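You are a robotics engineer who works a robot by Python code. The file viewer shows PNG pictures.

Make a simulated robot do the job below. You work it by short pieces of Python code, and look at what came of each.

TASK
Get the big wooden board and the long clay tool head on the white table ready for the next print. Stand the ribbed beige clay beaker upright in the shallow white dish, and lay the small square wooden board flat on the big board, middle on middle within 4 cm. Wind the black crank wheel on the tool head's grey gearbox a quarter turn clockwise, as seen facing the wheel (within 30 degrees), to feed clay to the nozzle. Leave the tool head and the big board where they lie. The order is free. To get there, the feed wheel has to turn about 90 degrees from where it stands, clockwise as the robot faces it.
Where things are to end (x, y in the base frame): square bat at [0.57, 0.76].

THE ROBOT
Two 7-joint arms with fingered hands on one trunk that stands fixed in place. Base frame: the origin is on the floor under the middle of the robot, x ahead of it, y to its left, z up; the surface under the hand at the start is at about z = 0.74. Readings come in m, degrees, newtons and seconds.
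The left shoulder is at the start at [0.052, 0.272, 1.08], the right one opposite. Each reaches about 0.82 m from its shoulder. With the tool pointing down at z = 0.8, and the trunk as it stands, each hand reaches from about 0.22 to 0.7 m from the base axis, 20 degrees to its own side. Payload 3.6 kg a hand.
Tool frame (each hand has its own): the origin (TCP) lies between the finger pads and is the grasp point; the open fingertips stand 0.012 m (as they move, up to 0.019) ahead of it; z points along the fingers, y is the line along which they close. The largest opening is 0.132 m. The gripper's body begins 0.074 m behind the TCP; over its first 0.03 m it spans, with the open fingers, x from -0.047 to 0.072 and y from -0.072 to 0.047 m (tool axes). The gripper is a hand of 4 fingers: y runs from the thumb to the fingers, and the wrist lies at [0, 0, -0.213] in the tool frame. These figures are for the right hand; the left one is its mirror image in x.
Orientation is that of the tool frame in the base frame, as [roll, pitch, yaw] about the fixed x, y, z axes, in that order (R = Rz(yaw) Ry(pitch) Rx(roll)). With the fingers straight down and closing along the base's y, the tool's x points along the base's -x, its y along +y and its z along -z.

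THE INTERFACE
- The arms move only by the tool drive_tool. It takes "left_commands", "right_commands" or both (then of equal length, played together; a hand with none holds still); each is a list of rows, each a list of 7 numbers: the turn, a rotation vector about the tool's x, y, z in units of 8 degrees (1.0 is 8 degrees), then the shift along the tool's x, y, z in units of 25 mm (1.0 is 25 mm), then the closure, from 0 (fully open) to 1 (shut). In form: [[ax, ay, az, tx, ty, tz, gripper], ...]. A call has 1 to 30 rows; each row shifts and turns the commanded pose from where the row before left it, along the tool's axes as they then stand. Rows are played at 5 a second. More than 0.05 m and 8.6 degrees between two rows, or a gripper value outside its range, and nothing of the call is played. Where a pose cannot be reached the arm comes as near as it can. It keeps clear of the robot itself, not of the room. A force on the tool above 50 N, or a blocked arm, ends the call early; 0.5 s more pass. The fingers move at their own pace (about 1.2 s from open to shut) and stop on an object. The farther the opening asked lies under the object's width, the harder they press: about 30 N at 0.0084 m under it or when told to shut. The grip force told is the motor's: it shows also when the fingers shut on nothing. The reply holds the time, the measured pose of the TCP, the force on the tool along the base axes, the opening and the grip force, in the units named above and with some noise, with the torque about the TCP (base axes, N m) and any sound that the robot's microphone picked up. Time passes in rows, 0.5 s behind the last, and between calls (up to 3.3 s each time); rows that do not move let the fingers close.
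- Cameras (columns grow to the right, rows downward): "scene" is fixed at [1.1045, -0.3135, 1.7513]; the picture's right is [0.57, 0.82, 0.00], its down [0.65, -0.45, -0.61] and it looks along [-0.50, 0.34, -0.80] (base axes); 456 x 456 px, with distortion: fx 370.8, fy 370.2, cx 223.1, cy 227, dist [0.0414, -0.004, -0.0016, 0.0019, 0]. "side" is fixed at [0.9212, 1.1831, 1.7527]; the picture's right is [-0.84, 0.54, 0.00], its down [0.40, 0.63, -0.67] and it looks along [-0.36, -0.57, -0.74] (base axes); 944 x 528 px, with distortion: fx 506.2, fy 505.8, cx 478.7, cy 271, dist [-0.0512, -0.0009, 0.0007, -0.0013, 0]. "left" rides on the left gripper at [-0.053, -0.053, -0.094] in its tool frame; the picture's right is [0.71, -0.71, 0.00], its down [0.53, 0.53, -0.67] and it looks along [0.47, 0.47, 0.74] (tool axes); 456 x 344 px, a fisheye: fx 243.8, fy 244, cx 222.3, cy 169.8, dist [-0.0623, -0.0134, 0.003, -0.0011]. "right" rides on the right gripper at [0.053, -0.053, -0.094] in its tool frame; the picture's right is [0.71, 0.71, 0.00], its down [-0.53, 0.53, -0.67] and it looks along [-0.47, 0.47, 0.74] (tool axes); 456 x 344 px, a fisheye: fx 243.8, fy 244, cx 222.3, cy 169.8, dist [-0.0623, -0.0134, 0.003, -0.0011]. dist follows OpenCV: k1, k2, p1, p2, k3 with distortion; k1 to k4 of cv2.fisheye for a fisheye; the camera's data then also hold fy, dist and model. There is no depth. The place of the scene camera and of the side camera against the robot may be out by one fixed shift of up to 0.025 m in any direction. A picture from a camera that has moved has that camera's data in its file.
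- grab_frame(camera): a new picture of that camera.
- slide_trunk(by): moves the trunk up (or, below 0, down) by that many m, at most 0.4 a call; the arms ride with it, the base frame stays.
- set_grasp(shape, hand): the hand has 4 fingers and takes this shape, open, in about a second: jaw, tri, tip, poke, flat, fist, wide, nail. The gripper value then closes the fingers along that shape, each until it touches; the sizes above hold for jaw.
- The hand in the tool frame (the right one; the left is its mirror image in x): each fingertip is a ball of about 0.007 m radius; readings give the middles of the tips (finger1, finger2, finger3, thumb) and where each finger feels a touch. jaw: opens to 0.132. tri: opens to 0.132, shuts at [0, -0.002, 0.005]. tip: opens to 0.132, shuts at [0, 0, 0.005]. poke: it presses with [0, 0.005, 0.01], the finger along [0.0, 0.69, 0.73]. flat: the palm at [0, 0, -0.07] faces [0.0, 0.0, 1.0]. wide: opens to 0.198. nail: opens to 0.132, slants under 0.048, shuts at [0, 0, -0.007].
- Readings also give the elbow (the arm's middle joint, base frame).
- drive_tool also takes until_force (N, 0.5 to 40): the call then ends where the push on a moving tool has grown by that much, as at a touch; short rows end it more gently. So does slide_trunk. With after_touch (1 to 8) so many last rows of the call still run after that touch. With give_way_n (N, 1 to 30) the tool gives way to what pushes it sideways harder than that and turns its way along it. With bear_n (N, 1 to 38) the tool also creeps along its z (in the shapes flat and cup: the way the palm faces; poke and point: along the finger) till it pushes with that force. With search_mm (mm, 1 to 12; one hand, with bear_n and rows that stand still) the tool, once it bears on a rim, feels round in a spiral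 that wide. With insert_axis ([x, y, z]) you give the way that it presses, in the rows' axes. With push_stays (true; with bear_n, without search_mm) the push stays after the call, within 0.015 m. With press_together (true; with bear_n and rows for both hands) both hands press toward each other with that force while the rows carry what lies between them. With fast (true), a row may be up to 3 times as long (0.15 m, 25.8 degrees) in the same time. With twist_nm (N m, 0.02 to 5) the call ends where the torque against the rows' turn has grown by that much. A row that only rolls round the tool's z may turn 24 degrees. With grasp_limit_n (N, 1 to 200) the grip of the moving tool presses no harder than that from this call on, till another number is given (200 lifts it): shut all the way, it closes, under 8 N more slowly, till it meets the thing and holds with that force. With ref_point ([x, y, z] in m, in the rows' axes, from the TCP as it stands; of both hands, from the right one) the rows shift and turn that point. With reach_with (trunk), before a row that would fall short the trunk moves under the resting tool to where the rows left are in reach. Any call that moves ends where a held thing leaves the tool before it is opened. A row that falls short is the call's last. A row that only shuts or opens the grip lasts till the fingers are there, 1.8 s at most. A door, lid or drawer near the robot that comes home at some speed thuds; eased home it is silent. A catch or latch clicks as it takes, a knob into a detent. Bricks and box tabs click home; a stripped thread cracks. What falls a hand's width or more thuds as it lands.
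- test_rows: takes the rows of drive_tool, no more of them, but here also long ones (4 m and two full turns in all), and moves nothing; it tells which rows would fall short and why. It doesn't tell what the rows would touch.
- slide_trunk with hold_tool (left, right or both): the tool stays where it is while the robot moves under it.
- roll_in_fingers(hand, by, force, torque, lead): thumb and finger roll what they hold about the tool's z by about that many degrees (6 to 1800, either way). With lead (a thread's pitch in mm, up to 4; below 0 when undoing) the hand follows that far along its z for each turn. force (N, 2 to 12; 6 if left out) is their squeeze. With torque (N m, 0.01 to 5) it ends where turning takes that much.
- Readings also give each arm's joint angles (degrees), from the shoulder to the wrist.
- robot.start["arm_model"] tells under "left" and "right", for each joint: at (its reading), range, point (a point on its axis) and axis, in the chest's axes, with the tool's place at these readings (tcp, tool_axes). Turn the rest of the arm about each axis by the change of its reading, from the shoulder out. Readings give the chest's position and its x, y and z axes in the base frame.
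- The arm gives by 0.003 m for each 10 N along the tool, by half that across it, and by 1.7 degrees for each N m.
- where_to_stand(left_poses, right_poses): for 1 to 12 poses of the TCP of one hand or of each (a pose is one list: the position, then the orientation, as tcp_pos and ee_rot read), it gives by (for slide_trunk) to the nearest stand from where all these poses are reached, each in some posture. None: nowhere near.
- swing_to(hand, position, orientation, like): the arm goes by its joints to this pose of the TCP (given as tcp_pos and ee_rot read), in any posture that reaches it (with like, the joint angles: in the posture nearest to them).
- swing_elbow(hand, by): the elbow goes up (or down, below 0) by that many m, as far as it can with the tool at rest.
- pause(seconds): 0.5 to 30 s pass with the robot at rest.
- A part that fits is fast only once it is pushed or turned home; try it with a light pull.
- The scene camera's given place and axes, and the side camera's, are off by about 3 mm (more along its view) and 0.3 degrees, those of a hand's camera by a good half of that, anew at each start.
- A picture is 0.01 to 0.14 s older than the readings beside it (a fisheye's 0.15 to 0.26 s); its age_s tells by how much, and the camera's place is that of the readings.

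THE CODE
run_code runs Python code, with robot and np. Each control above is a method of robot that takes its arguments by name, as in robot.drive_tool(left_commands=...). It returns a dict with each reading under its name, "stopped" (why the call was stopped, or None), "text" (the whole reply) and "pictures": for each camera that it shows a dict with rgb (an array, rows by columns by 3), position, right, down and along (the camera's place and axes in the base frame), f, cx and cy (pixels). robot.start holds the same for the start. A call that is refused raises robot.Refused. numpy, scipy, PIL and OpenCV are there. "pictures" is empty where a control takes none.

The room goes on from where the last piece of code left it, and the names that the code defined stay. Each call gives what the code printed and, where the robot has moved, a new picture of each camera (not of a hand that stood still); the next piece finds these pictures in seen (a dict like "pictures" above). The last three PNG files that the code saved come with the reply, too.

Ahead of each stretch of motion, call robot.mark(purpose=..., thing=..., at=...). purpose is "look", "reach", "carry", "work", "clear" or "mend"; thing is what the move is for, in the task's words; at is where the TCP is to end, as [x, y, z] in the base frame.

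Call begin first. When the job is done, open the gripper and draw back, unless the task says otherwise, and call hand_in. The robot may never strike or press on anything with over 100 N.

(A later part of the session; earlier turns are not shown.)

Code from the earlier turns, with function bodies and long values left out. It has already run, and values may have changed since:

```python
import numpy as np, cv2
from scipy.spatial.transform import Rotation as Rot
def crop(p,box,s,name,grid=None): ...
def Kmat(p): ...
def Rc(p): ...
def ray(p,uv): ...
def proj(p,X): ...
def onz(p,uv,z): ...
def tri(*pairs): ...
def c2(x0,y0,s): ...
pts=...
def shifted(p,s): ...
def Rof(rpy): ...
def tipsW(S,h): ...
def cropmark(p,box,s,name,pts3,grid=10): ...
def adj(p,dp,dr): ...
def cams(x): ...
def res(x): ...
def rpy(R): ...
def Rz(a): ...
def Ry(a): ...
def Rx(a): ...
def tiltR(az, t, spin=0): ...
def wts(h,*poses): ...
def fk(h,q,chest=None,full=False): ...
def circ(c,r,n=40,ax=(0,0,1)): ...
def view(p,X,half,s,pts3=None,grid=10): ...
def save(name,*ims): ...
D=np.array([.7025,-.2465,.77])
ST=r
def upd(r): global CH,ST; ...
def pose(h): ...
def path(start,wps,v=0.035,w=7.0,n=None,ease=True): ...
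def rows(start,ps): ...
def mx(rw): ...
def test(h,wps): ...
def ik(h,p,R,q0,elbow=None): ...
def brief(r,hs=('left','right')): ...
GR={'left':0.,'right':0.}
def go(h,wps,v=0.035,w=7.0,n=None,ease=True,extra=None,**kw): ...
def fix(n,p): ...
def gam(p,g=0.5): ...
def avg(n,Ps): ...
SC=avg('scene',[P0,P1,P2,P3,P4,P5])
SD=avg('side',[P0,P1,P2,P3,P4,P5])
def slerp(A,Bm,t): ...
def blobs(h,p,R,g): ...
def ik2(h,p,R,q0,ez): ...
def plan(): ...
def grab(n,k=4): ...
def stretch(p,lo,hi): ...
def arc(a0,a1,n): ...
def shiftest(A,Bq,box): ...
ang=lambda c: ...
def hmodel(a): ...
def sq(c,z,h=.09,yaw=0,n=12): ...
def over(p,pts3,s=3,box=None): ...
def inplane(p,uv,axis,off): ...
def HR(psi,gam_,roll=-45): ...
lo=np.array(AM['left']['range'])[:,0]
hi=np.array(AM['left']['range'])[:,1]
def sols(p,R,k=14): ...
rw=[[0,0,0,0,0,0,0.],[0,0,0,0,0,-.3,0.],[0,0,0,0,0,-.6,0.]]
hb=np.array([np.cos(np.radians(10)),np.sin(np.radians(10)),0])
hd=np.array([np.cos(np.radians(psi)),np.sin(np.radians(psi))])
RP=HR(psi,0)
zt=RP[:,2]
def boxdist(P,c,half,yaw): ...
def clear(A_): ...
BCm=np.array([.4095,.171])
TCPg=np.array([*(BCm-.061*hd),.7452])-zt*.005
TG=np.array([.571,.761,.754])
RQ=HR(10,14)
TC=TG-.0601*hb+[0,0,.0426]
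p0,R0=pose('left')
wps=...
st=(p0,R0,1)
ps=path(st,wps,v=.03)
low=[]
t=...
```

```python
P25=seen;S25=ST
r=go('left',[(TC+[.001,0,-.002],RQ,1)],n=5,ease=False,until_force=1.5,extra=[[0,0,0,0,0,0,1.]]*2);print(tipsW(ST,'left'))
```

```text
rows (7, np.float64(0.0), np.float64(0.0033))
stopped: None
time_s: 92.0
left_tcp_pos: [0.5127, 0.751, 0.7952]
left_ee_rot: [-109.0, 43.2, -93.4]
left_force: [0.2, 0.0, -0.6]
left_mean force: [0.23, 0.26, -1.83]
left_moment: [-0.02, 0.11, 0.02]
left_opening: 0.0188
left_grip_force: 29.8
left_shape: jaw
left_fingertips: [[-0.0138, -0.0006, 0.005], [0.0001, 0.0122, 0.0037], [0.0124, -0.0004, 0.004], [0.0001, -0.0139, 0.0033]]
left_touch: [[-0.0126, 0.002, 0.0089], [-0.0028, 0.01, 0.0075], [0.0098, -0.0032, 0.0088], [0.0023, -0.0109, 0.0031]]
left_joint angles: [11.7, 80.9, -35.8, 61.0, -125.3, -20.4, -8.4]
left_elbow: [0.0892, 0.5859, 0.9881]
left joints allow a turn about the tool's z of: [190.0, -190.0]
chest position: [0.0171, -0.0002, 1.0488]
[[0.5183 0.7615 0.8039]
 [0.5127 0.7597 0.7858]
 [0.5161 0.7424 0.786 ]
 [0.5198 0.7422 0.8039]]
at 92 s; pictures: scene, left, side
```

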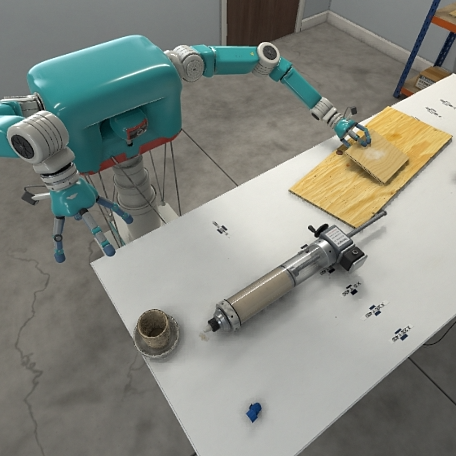

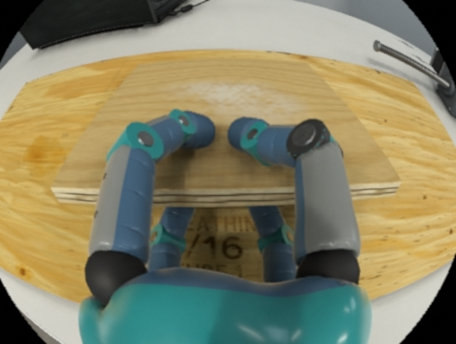

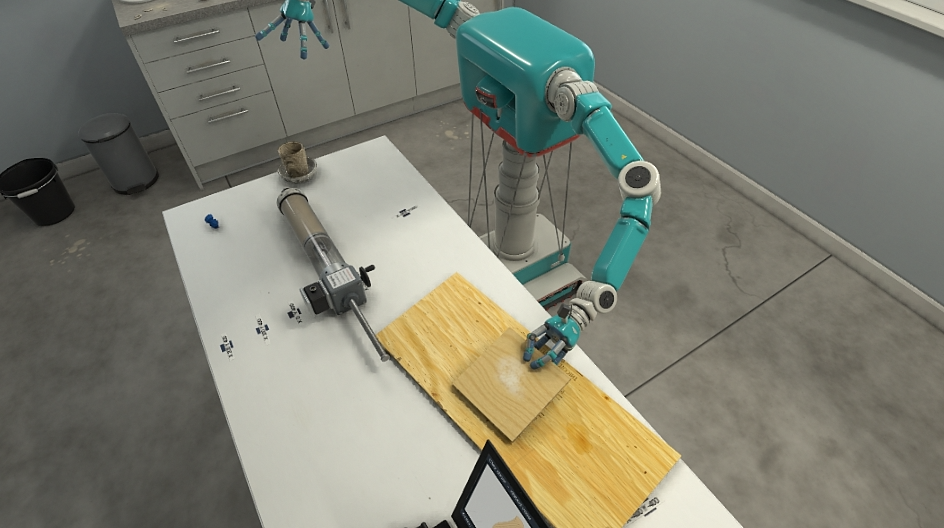

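```python
P26=seen;S26=ST
tw=tipsW(ST,'left');L0=tw[1:3].mean(0);print(L0)
def viaL(gm,rad,Lz,Ls):
    R=HR(10,gm);up=np.sin(np.radians(gm))*hb+np.cos(np.radians(gm))*np.array([0,0,1.])
    L=np.array([L0[0],L0[1],Lz])+Ls*hb
    return (L-.005*R[:,2]+.7071*rad*up,R,1-(rad-.007)/.066)
A1=[viaL(*x) for x in[(14.5,.018,.7855,0),(17,.023,.784,0),(21,.028,.781,0),(26,.033,.777,0),(31,.037,.773,0),(36,.041,.769,0),(40,.044,.766,0),(43,.045,.765,-.002)]]
A2=[viaL(*x) for x in[(46,.045,.764,-.008),(48,.045,.7635,-.016),(48,.045,.7635,-.03),(48,.045,.7635,-.045),(48,.045,.78,-.07),(48,.045,.85,-.10)]]
st=pose('left')
t=robot.test_rows(left_commands=rows(st,A1+A2))['text'];print(t);assert t.startswith('every')
rw=rows(st,A1);print(mx(rw))
robot.mark(purpose='carry',thing='small square wooden board',at=A1[-1][0].tolist())
r=robot.drive_tool(left_commands=rw);GR['left']=rw[-1][6];brief(r,('left',));print(tipsW(ST,'left'))
```

```text
[0.5144 0.751  0.7859]
left hand would fall short: row 14 (row 14: joint 3, 5 at its end (1 is at the shoulder); short by 0.072 m and 0.0 degrees; another posture of the arm reaches the last pose; with reach_with the robot looks for a place from which the rows are in reach)
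left fingertips at the last pose, as now bent (base frame): [[0.445, 0.748, 0.878], [0.431, 0.744, 0.867], [0.434, 0.728, 0.867], [0.447, 0.729, 0.88]]
Traceback (most recent call last):
  File "code57", line 11, in <module>
    t=robot.test_rows(left_commands=rows(st,A1+A2))['text'];print(t);assert t.startswith('every')
                                                                            ~~~~~~~~~~~~^^^^^^^^^
AssertionError
at 92 s; pictures: scene, side
```

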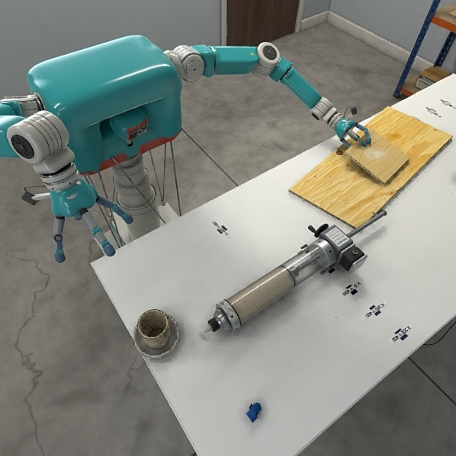

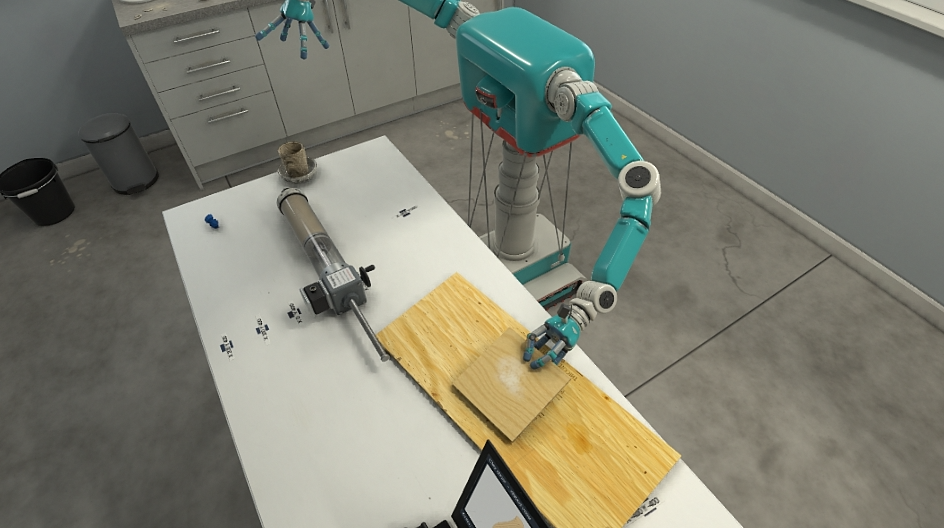

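```python
def ikstep(h,p,R,q,it=6):
    for _ in range(it):
        P,Q=fk(h,q);e=np.r_[p-P,0.2*Rot.from_matrix(R@Q.T).as_rotvec()]
        J=np.zeros((6,7))
        for i in range(7):
            dq=q.copy();dq[i]+=.05;P2,Q2=fk(h,dq);J[:,i]=np.r_[P2-P,0.2*Rot.from_matrix(Q2@Q.T).as_rotvec()]/np.radians(.05)
        free=np.ones(7,bool)
        for _ in range(3):
            Jf=J*free;d=np.degrees(Jf.T@np.linalg.solve(Jf@Jf.T+1e-5*np.eye(6),e))
            bad=((q+d<lo)|(q+d>hi))&free
            if not bad.any():break
            free&=~bad
        q=np.clip(q+d,lo,hi)
    return q,np.linalg.norm(e)
q=np.array(ST['left_joint angles'],float)
for p_,R_,g_ in A1+A2:
    q,e=ikstep('left',p_,R_,q);print(np.round(q),round(e,4),np.round(fk('left',q,full=True)[2][3],3))
for end in[(40,.045,.83,-.10),(30,.045,.83,-.10),(25,.045,.86,-.12)]:
    print(end,robot.test_rows(left_commands=rows(st,A1+A2[:-1]+[viaL(*end)]))['text'].split('\n')[0])
```

```text
[  12.   82.  -37.   61. -126.  -20.   -7.] 0.0 [0.091 0.586 0.992]
[  15.   84.  -41.   62. -127.  -18.   -3.] 0.0 [0.095 0.587 1.003]
[  20.   87.  -48.   62. -132.  -16.    5.] 0.0 [0.104 0.588 1.019]
[  30.   89.  -62.   62. -139.  -15.   18.] 0.0 [0.118 0.586 1.037]
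[  43.   90.  -78.   60. -150.  -15.   33.] 0.0 [0.135 0.582 1.053]
[  56.   89.  -95.   57. -160.  -17.   48.] 0.0 [0.155 0.576 1.065]
[  68.   87. -113.   54. -159.  -20.   53.] 0.0 [0.176 0.567 1.076]
[  72.   86. -119.   52. -163.  -22.   60.] 0.0 [0.186 0.563 1.08 ]
[  77.   84. -128.   51. -163.  -24.   63.] 0.0 [0.195 0.558 1.087]
[  80.   84. -133.   52. -163.  -25.   64.] 0.0 [0.196 0.557 1.094]
[  82.   87. -133.   57. -164.  -23.   63.] 0.0 [0.183 0.562 1.102]
[  83.   90. -133.   62. -164.  -21.   61.] 0.0 [0.169 0.566 1.111]
[  95.   95. -144.   69. -164.  -19.   59.] 0.0 [0.145 0.569 1.135]
[ 103.  106. -144.   73. -164.  -24.   51.] 0.0397 [0.091 0.578 1.143]
(40, 0.045, 0.83, -0.1) left hand would fall short: row 14 (row 14: joint 3, 5 at its end (1 is at the shoulder); short by 0.044 m and 5.0 degrees; another posture of the arm reaches the last pose; with reach_with the robot looks for a place from which the rows are in reach)
(30, 0.045, 0.83, -0.1) every row is in reach
(25, 0.045, 0.86, -0.12) every row is in reach
at 92 s; pictures: scene, side
```

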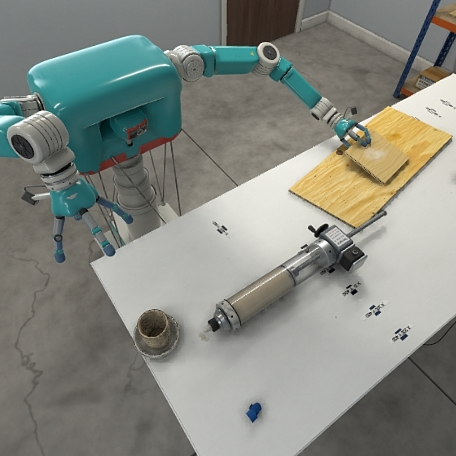

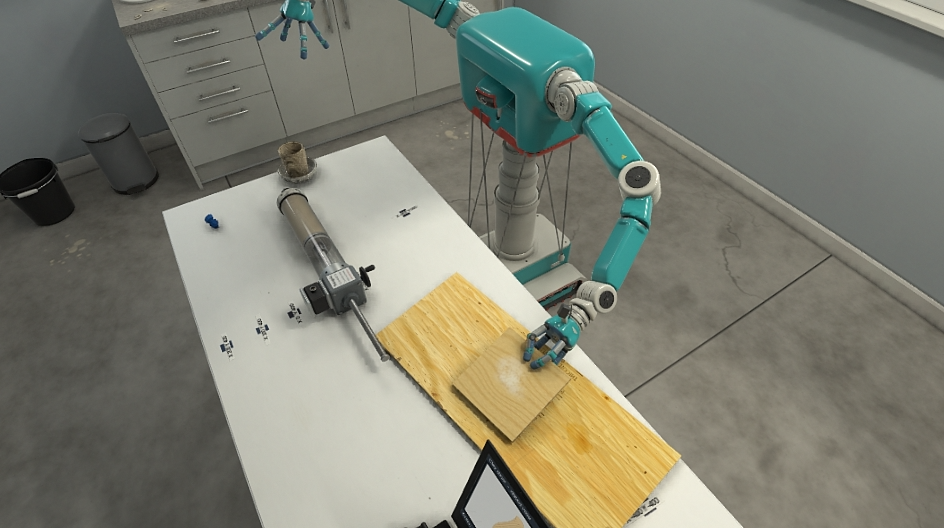

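```python
A1=[viaL(*x) for x in[(14.3,.018,.7855,0),(16,.025,.784,0),(18.5,.033,.781,0),(21.5,.041,.7775,0),(24.5,.049,.774,0),(27.5,.056,.770,0),(30,.062,.767,0),(32,.066,.7655,-.002)]]
A2=[viaL(*x) for x in[(33,.066,.764,-.008),(34,.066,.7635,-.016),(34,.066,.7635,-.03),(34,.066,.7635,-.045),(32,.066,.78,-.07),(25,.066,.85,-.11)]]
t=robot.test_rows(left_commands=rows(st,A1+A2))['text'];print(t);assert t.startswith('every')
rw=rows(st,A1);print(mx(rw))
robot.mark(purpose='carry',thing='small square wooden board',at=A1[-1][0].tolist())
r=robot.drive_tool(left_commands=rw);GR['left']=rw[-1][6];brief(r,('left',));print(tipsW(ST,'left'))
```

```text
every row is in reach
left fingertips at the last pose, as now bent (base frame): [[0.428, 0.745, 0.902], [0.42, 0.742, 0.885], [0.423, 0.726, 0.885], [0.43, 0.725, 0.902]]
(8, np.float64(3.0), np.float64(0.0041))
stopped: None
time_s: 94.1
left_tcp_pos: [0.5324, 0.7547, 0.8094]
left_ee_rot: [-131.5, 36.8, -108.0]
left_force: [0.7, -0.5, -0.8]
left_moment: [0.03, 0.01, 0.0]
left_opening: 0.1117
left_grip_force: 0.0
left_shape: jaw
left_fingertips: [[-0.0644, -0.0005, 0.0055], [0.0002, 0.0808, -0.0013], [0.0813, -0.0006, -0.0011], [-0.0003, -0.0652, 0.0052]]
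left_touch: [-, [0.0013, 0.0842, 0.001], [0.0801, -0.0006, -0.0003], -]
left_joint angles: [50.5, 90.4, -86.2, 58.9, -154.4, -15.8, 39.7]
left_elbow: [0.1449, 0.5826, 1.0622]
left joints allow a turn about the tool's z of: [220.0, -150.0]
chest position: [0.017, -0.0004, 1.0489]
[[0.5532 0.8042 0.8454]
 [0.4915 0.8054 0.7615]
 [0.5117 0.6922 0.7616]
 [0.5689 0.7145 0.8459]]
at 94 s; pictures: scene, left, side
```

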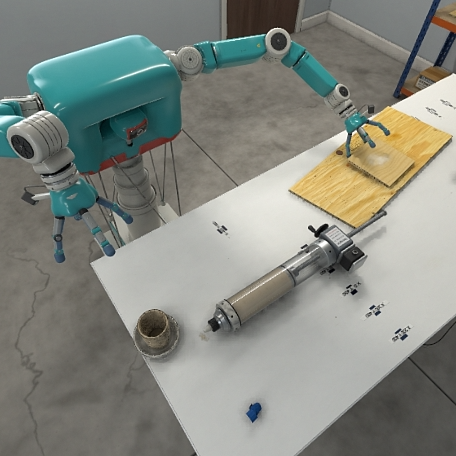

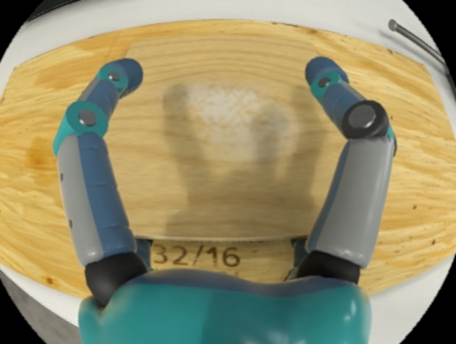

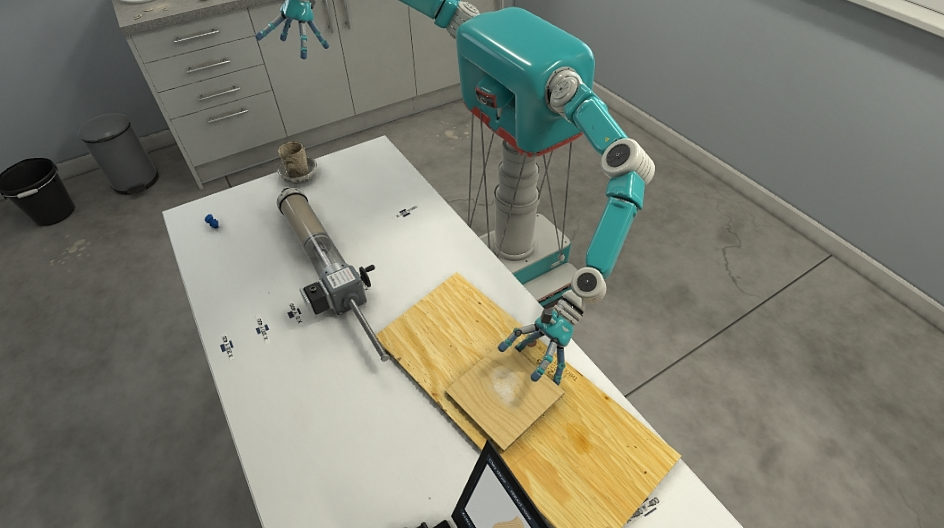

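```python
P27=seen;S27=ST
SC6=grab('scene');SD6=grab('side');LB4=grab('left')
m=sq(TG[:2],.764,yaw=10)
big=sq(TG[:2],.754,yaw=9.6)
save('a.png',over(SD6,m,6,(425,320,600,470)))
save('b.png',over(SC6,m,9,(330,115,440,205)))
save('c.png',over(gam(LB4,.8),m,3))
```

```text
at 94 s; pictures: a.png, b.png, c.png
```

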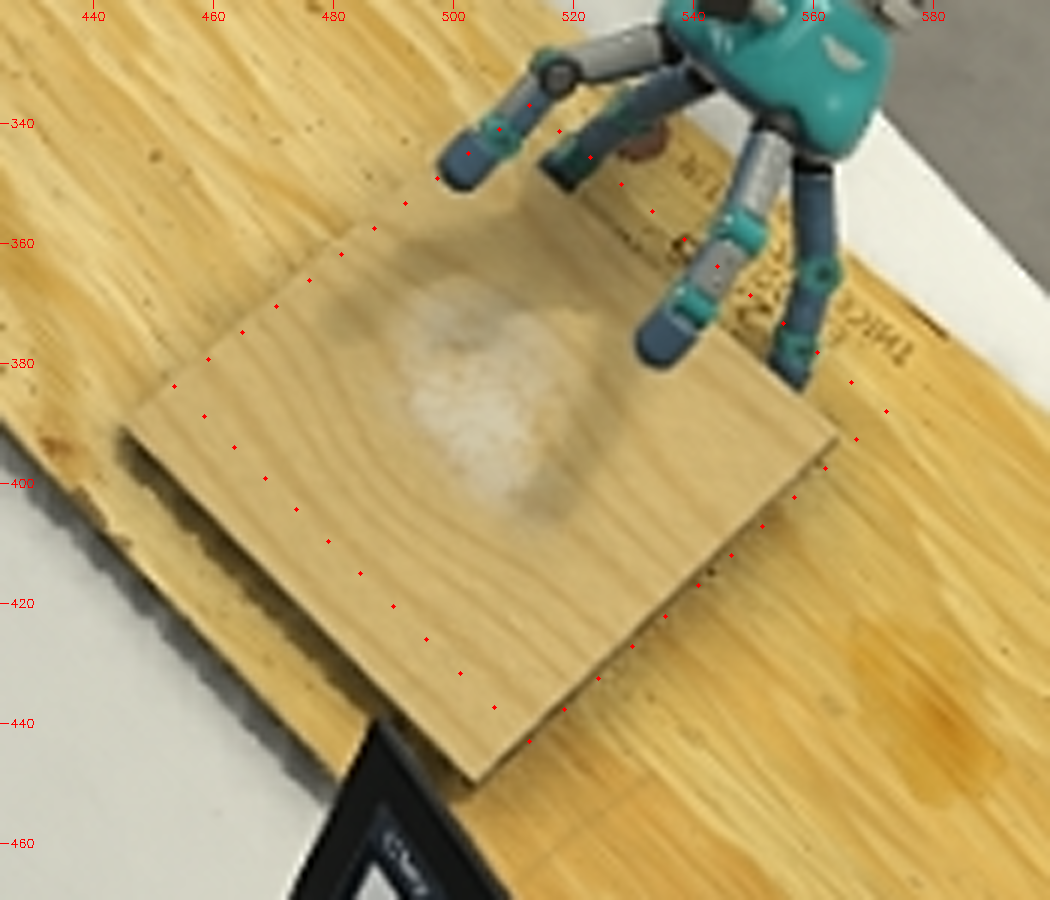

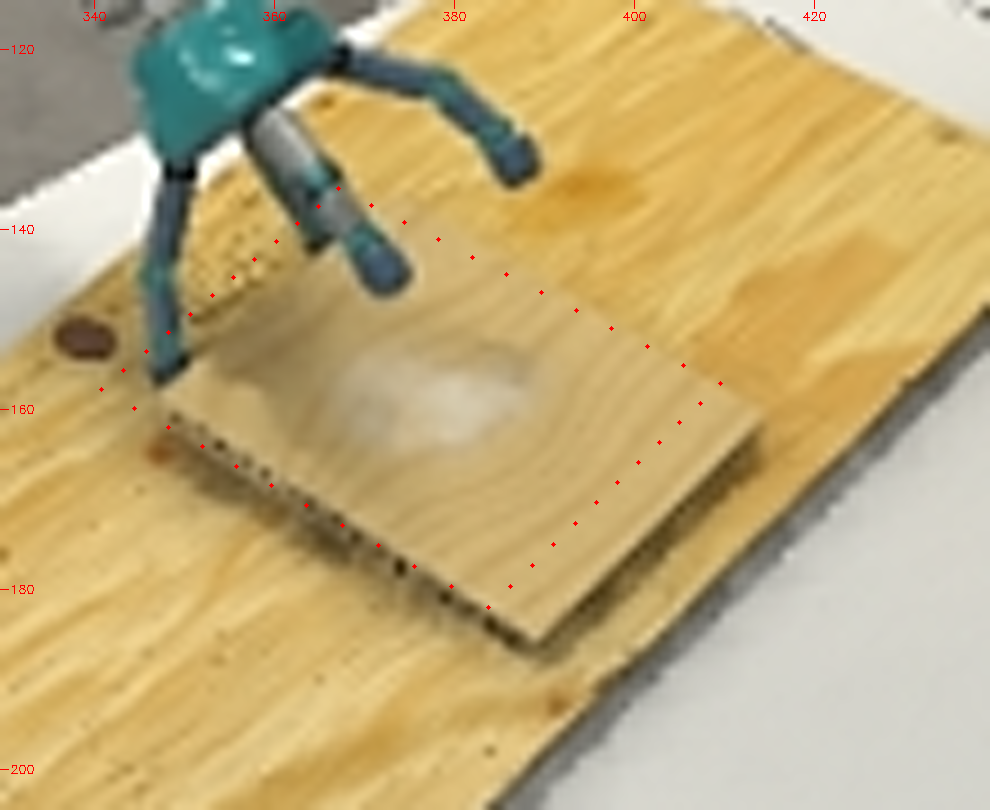

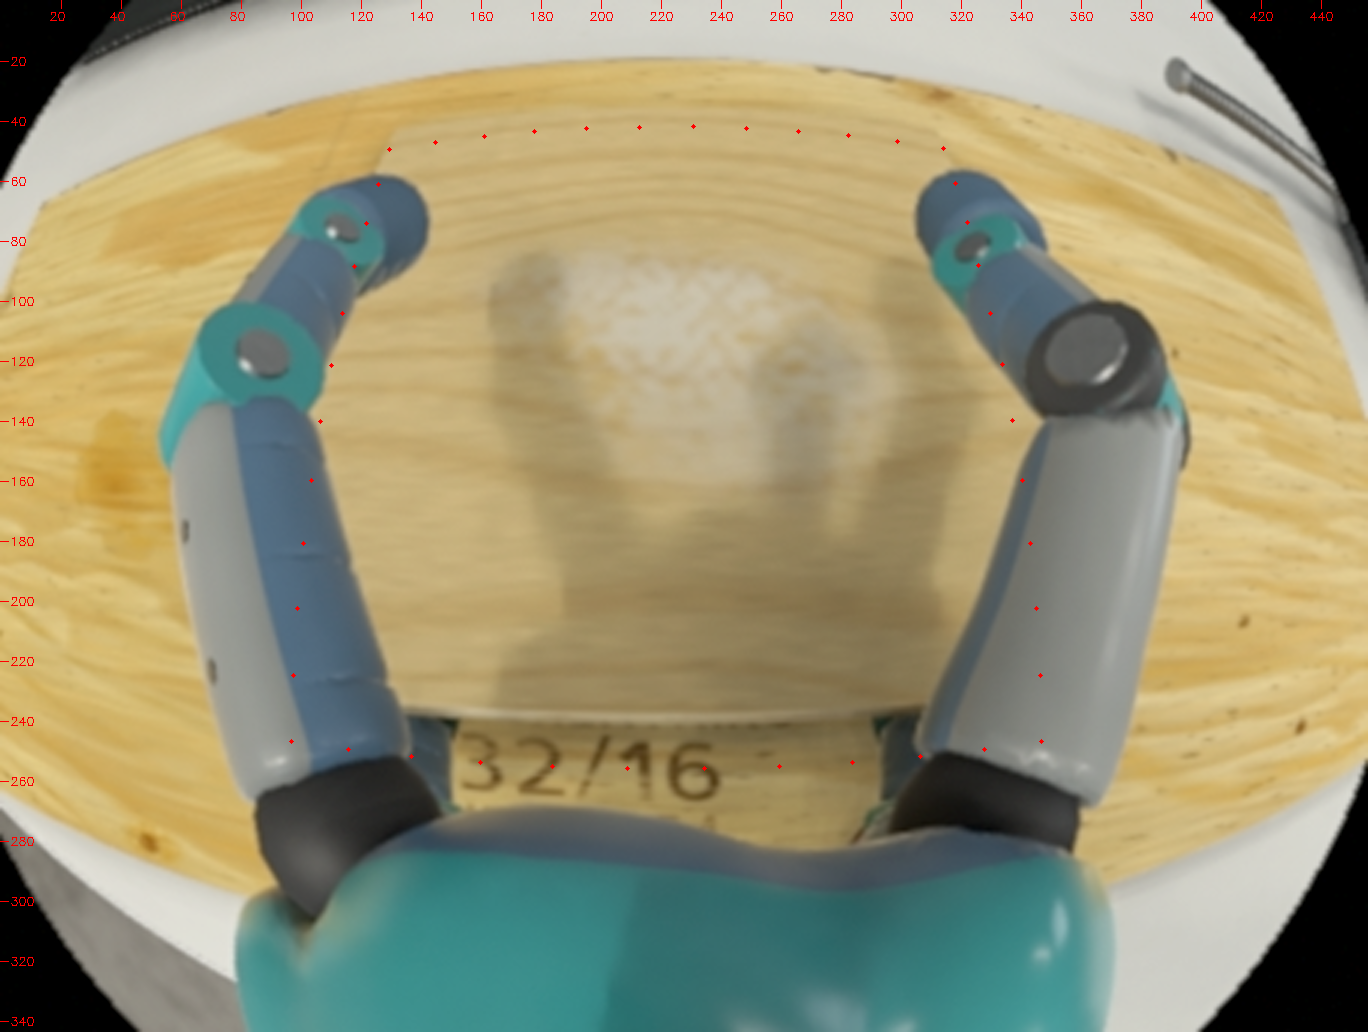

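```python
p0,R0=pose('left')
robot.mark(purpose='clear',thing='small square wooden board',at=(p0-.04*hb).tolist())
ps=[(p0-s*hb+[0,0,z],R0,0.) for s,z in[(.002,.0005),(.006,.001),(.011,.001),(.018,.0015),(.028,.002),(.04,.004)]]
r=robot.drive_tool(left_commands=rows((p0,R0),ps));GR['left']=0;brief(r,('left',));print(tipsW(ST,'left'))
SC7=grab('scene');SD7=grab('side');LB5=grab('left')
save('a.png',over(SD7,m,6,(425,320,600,470)))
save('b.png',over(SC7,m,9,(330,115,440,205)))
```

```text
stopped: None
time_s: 95.9
left_tcp_pos: [0.493, 0.7475, 0.812]
left_ee_rot: [-131.5, 36.8, -108.0]
left_force: [-0.1, 0.2, 0.0]
left_moment: [-0.03, 0.02, 0.02]
left_opening: 0.1314
left_grip_force: 0.2
left_shape: jaw
left_fingertips: [[-0.0735, -0.0003, 0.0047], [-0.0002, 0.0713, 0.0053], [0.0732, -0.0008, 0.0047], [-0.0006, -0.0727, 0.005]]
left_joint angles: [43.1, 97.8, -81.6, 70.2, -137.5, -14.1, 22.6]
left_elbow: [0.1117, 0.5884, 1.0845]
left joints allow a turn about the tool's z of: [210.0, -160.0]
chest position: [0.0172, -0.0003, 1.0494]
[[0.5153 0.804  0.8537]
 [0.4624 0.7934 0.7665]
 [0.4792 0.6919 0.7661]
 [0.5331 0.7028 0.8533]]
at 96 s; pictures: scene, left, side, a.png, b.png
```

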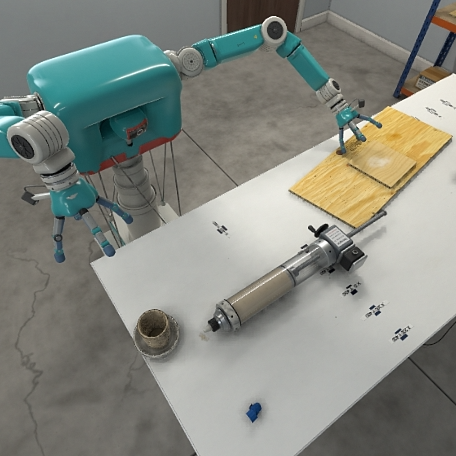

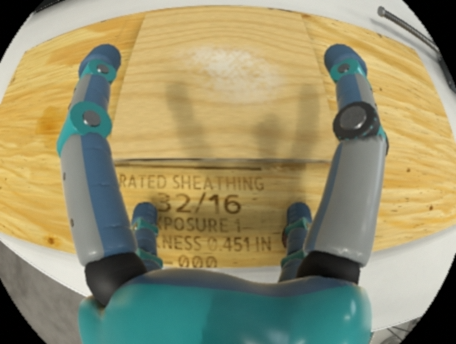

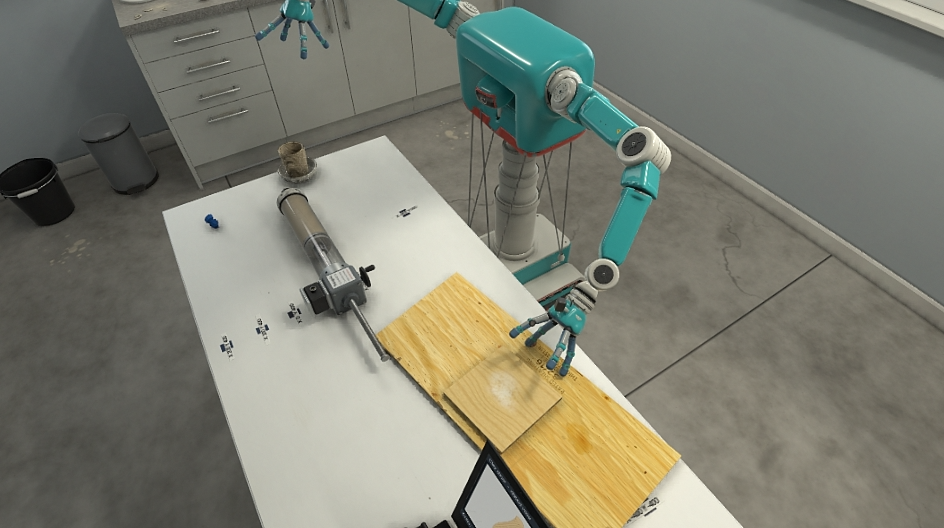

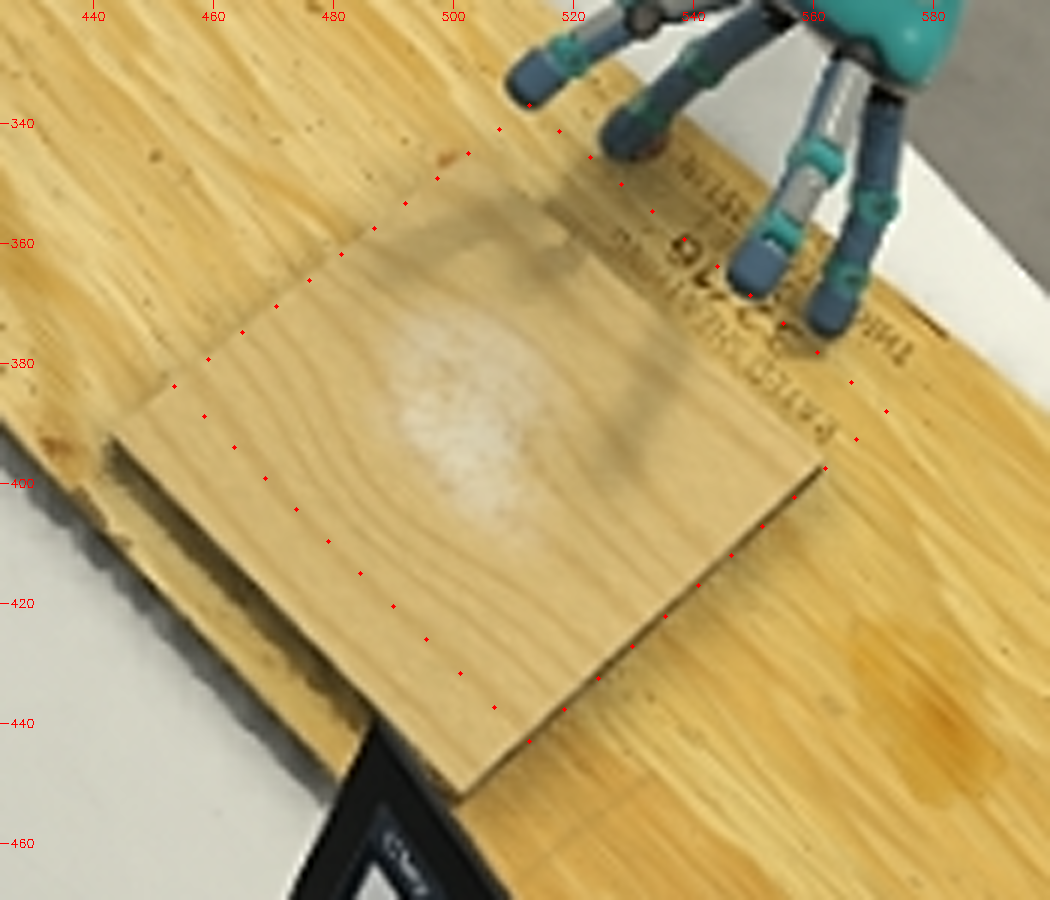

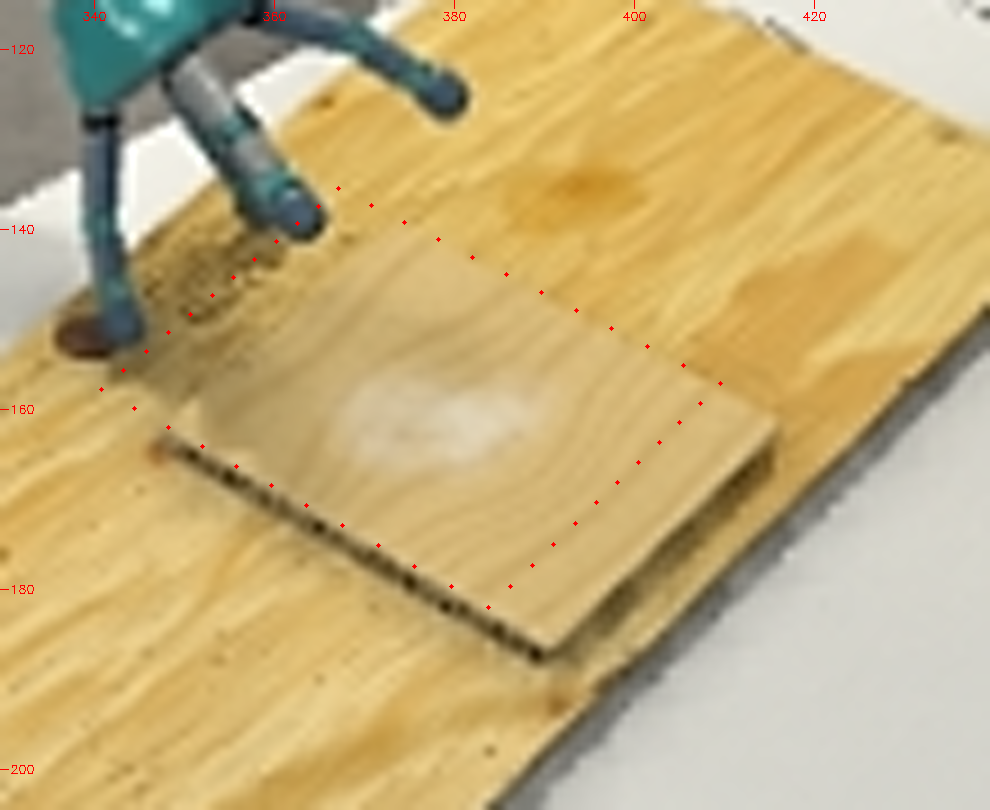

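```python
P28=seen;S28=ST
a6=c2(425,320,6);b9=c2(330,115,9)
cor={'f-':(a6(110,434),b9(549,650)),'f+':(a6(460,795),b9(778,420)),'n+':(a6(826,456),b9(402,226)),'n-':(a6(478,161),b9(164,430))}
Q=[]
for k,(u,v) in cor.items():
    X,e=tri((SD7,u),(SC7,v));Q.append(X);print(k,X,e,onz(SD7,u,.764),onz(SC7,v,.764))
bc=np.mean(Q,0);print('bat',bc,'to task point',np.linalg.norm(bc[:2]-[.57,.76]))
bs=np.array([onz(SC7,pts[k]['scene'],.753) for k in('big_n-','big_f-','big_f+','big_n+')]);print(bs,bs.mean(0))
bd=np.array([onz(SD7,pts[k]['side'],.753) for k in('big_n-','big_f-','big_n+')]);print(bd,(bd[1]+bd[2])/2)
print('offset',np.linalg.norm(bc[:2]-bs.mean(0)[:2]),np.linalg.norm(bc[:2]-((bd[1]+bd[2])/2)[:2]))
print('board shift px',shiftest(SD,SD7,(590,410,690,520)),shiftest(SC,SC7,(290,175,325,215)))
bigm=np.array([[*(TG[:2]+Rz(9.6)[:2,:2]@[x,y]),.753] for x in(-.1375,.1375) for y in np.linspace(-.335,.335,25)])
save('a.png',over(LB5,np.vstack([sq(bc[:2],.764,yaw=10),bigm]),3))
```

```text
f- [0.7034 0.6909 0.762 ] [0.0001, 0.0001] [0.704 0.692 0.764] [0.7041 0.6889 0.764 ]
f+ [0.6723 0.8673 0.763 ] [0.0009, 0.0009] [0.6734 0.8678 0.764 ] [0.6718 0.8663 0.764 ]
n+ [0.4981 0.8368 0.7648] [0.0018, 0.0018] [0.4958 0.836  0.764 ] [0.4998 0.837  0.764 ]
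n- [0.5273 0.6647 0.7593] [0.0002, 0.0002] [0.529  0.6671 0.764 ] [0.5303 0.6599 0.764 ]
bat [0.6003 0.7649 0.7623] to task point 0.03068533700611275
[[0.4994 0.3975 0.753 ]
 [0.7546 0.4641 0.753 ]
 [0.6555 1.1131 0.753 ]
 [0.3746 1.0691 0.753 ]] [0.571  0.7609 0.753 ]
[[0.4984 0.402  0.753 ]
 [0.7595 0.4695 0.753 ]
 [0.3747 1.0643 0.753 ]] [0.5671 0.7669 0.753 ]
offset 0.029531027201392803 0.033238918824174526
board shift px [-0.0242 -0.01  ] [0.0884 0.039 ]
at 96 s; pictures: a.png
```

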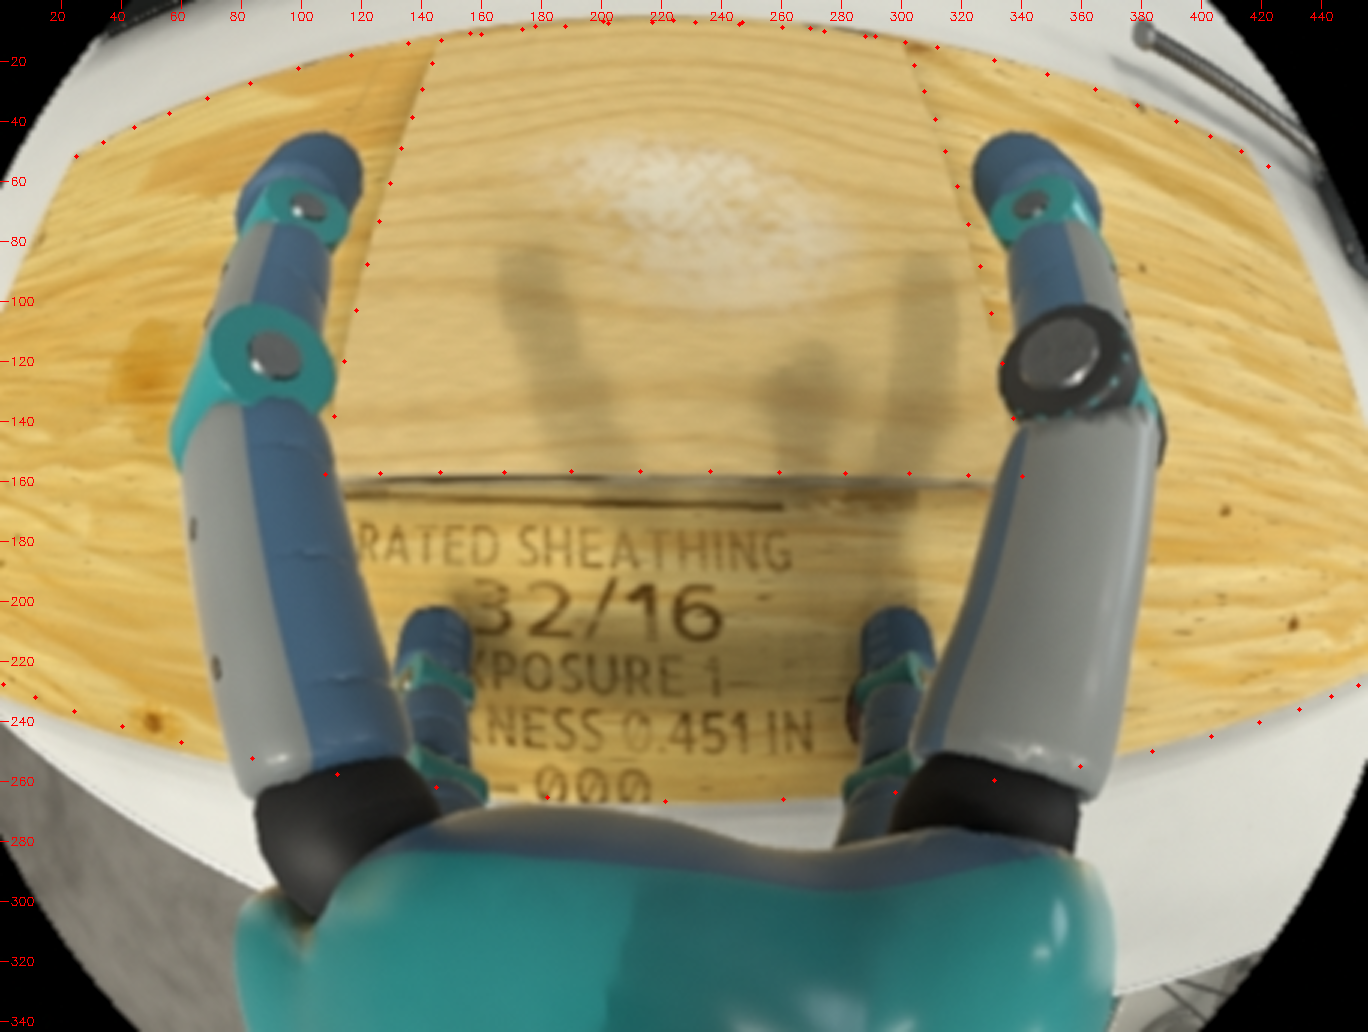

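```python
p0,R0=pose('left');end=np.array([.43,.725,.91])
wps=[(p0+[-.025,-.005,.035],HR(10,28),0),(end,HR(10,20),0)]
st=(p0,R0,0);t=robot.test_rows(left_commands=rows(st,path(st,wps,v=.03)))['text'];print(t);assert t.startswith('every')
robot.mark(purpose='clear',thing='small square wooden board',at=end.tolist())
r=go('left',wps,v=.03)
SC8=grab('scene');SD8=grab('side');RV2=grab('right')
print('tool head px',shiftest(SC,SC8,(328,228,372,274)),shiftest(SD,SD8,(296,275,350,320)),'bat px',shiftest(SD7,SD8,(440,380,520,455)),'blue',shiftest(SC,SC8,(240,395,270,428)))
hm=np.vstack([hmodel(a) for a in(0,90)])
Bd=np.array([.7036,-.2472,.839]);bm=np.vstack([circ(Bd,.0385),circ(D,.06)])
save('a.png',view(gam(SC8,.8),[.71,.33,.8],20,11,hm),view(gam(SC8,.8),D,40,6,bm),view(gam(SD8,.8),D+[0,0,.03],30,8,bm))
```

```text
every row is in reach
left fingertips at the last pose, as now bent (base frame): [[0.443, 0.779, 0.957], [0.409, 0.772, 0.86], [0.427, 0.671, 0.86], [0.462, 0.677, 0.957]]
rows (6, np.float64(3.0), np.float64(0.0283))
stopped: None
time_s: 97.4
left_tcp_pos: [0.4287, 0.724, 0.9096]
left_ee_rot: [-117.4, 41.9, -98.6]
left_force: [0.1, 0.1, 0.1]
left_moment: [0.04, 0.0, -0.02]
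left_opening: 0.1314
left_grip_force: 0.1
left_shape: jaw
left_fingertips: [[-0.0735, -0.0003, 0.0047], [-0.0002, 0.0713, 0.0053], [0.0732, -0.0008, 0.0047], [-0.0006, -0.0727, 0.005]]
left_joint angles: [25.9, 118.1, -72.0, 94.0, -88.6, -27.8, -20.4]
left_elbow: [0.0467, 0.5724, 1.1743]
left joints allow a turn about the tool's z of: [150.0, -190.0]
chest position: [0.0168, -0.0004, 1.0494]
tool head px [-0.0042  0.021 ] [-0.0512 -0.0284] bat px [0.0285 0.0163] blue [-0.0243 -0.0066]
box (298, 208, 338, 248) s 11
box (116, 293, 196, 373) s 6
box (264, 128, 324, 188) s 8
at 97 s; pictures: scene, left, side, a.png
```

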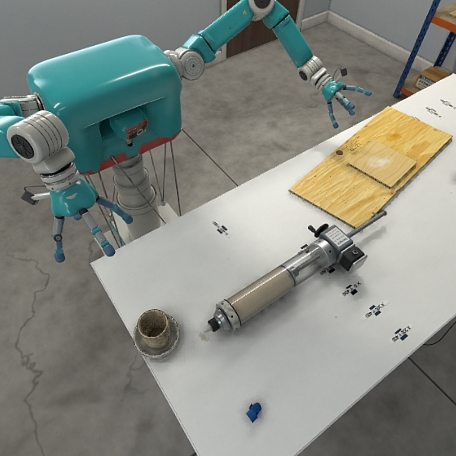

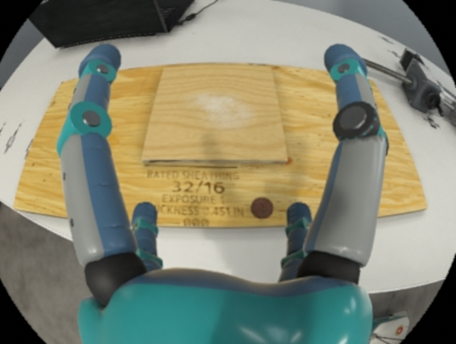

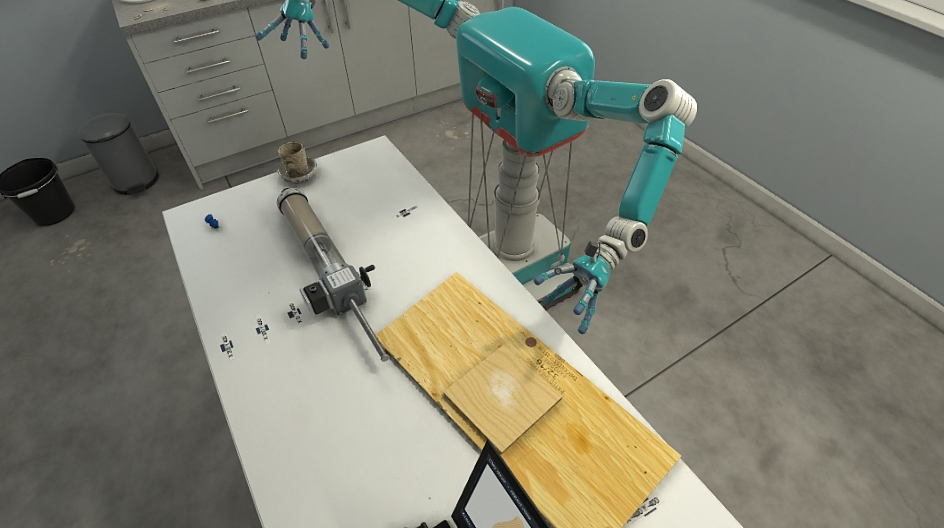

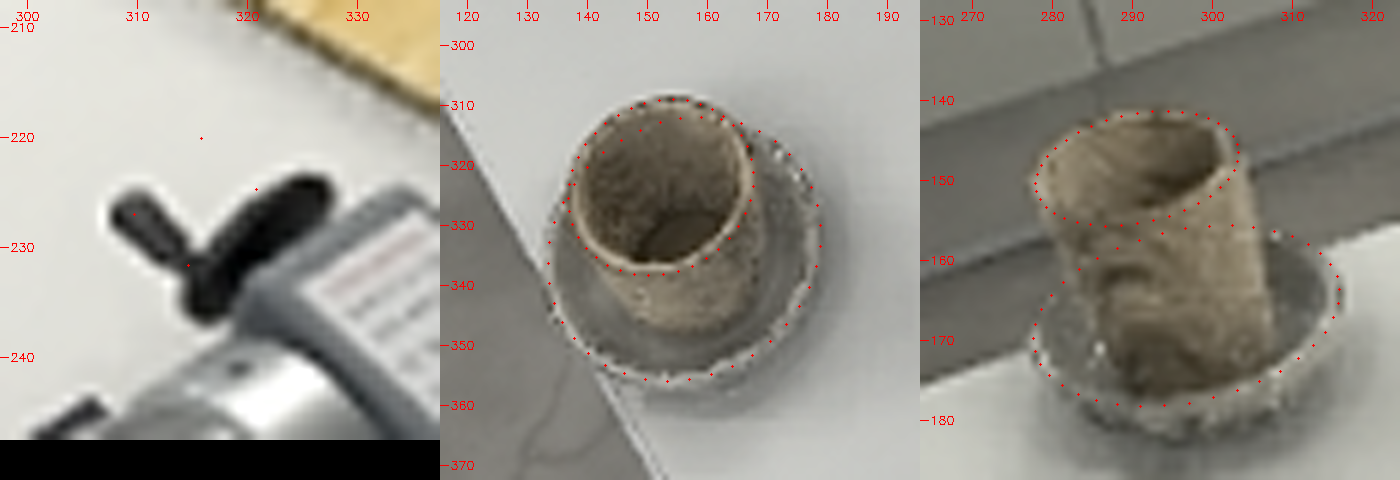

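Request:
hand_in()

```text
Handed in.
```

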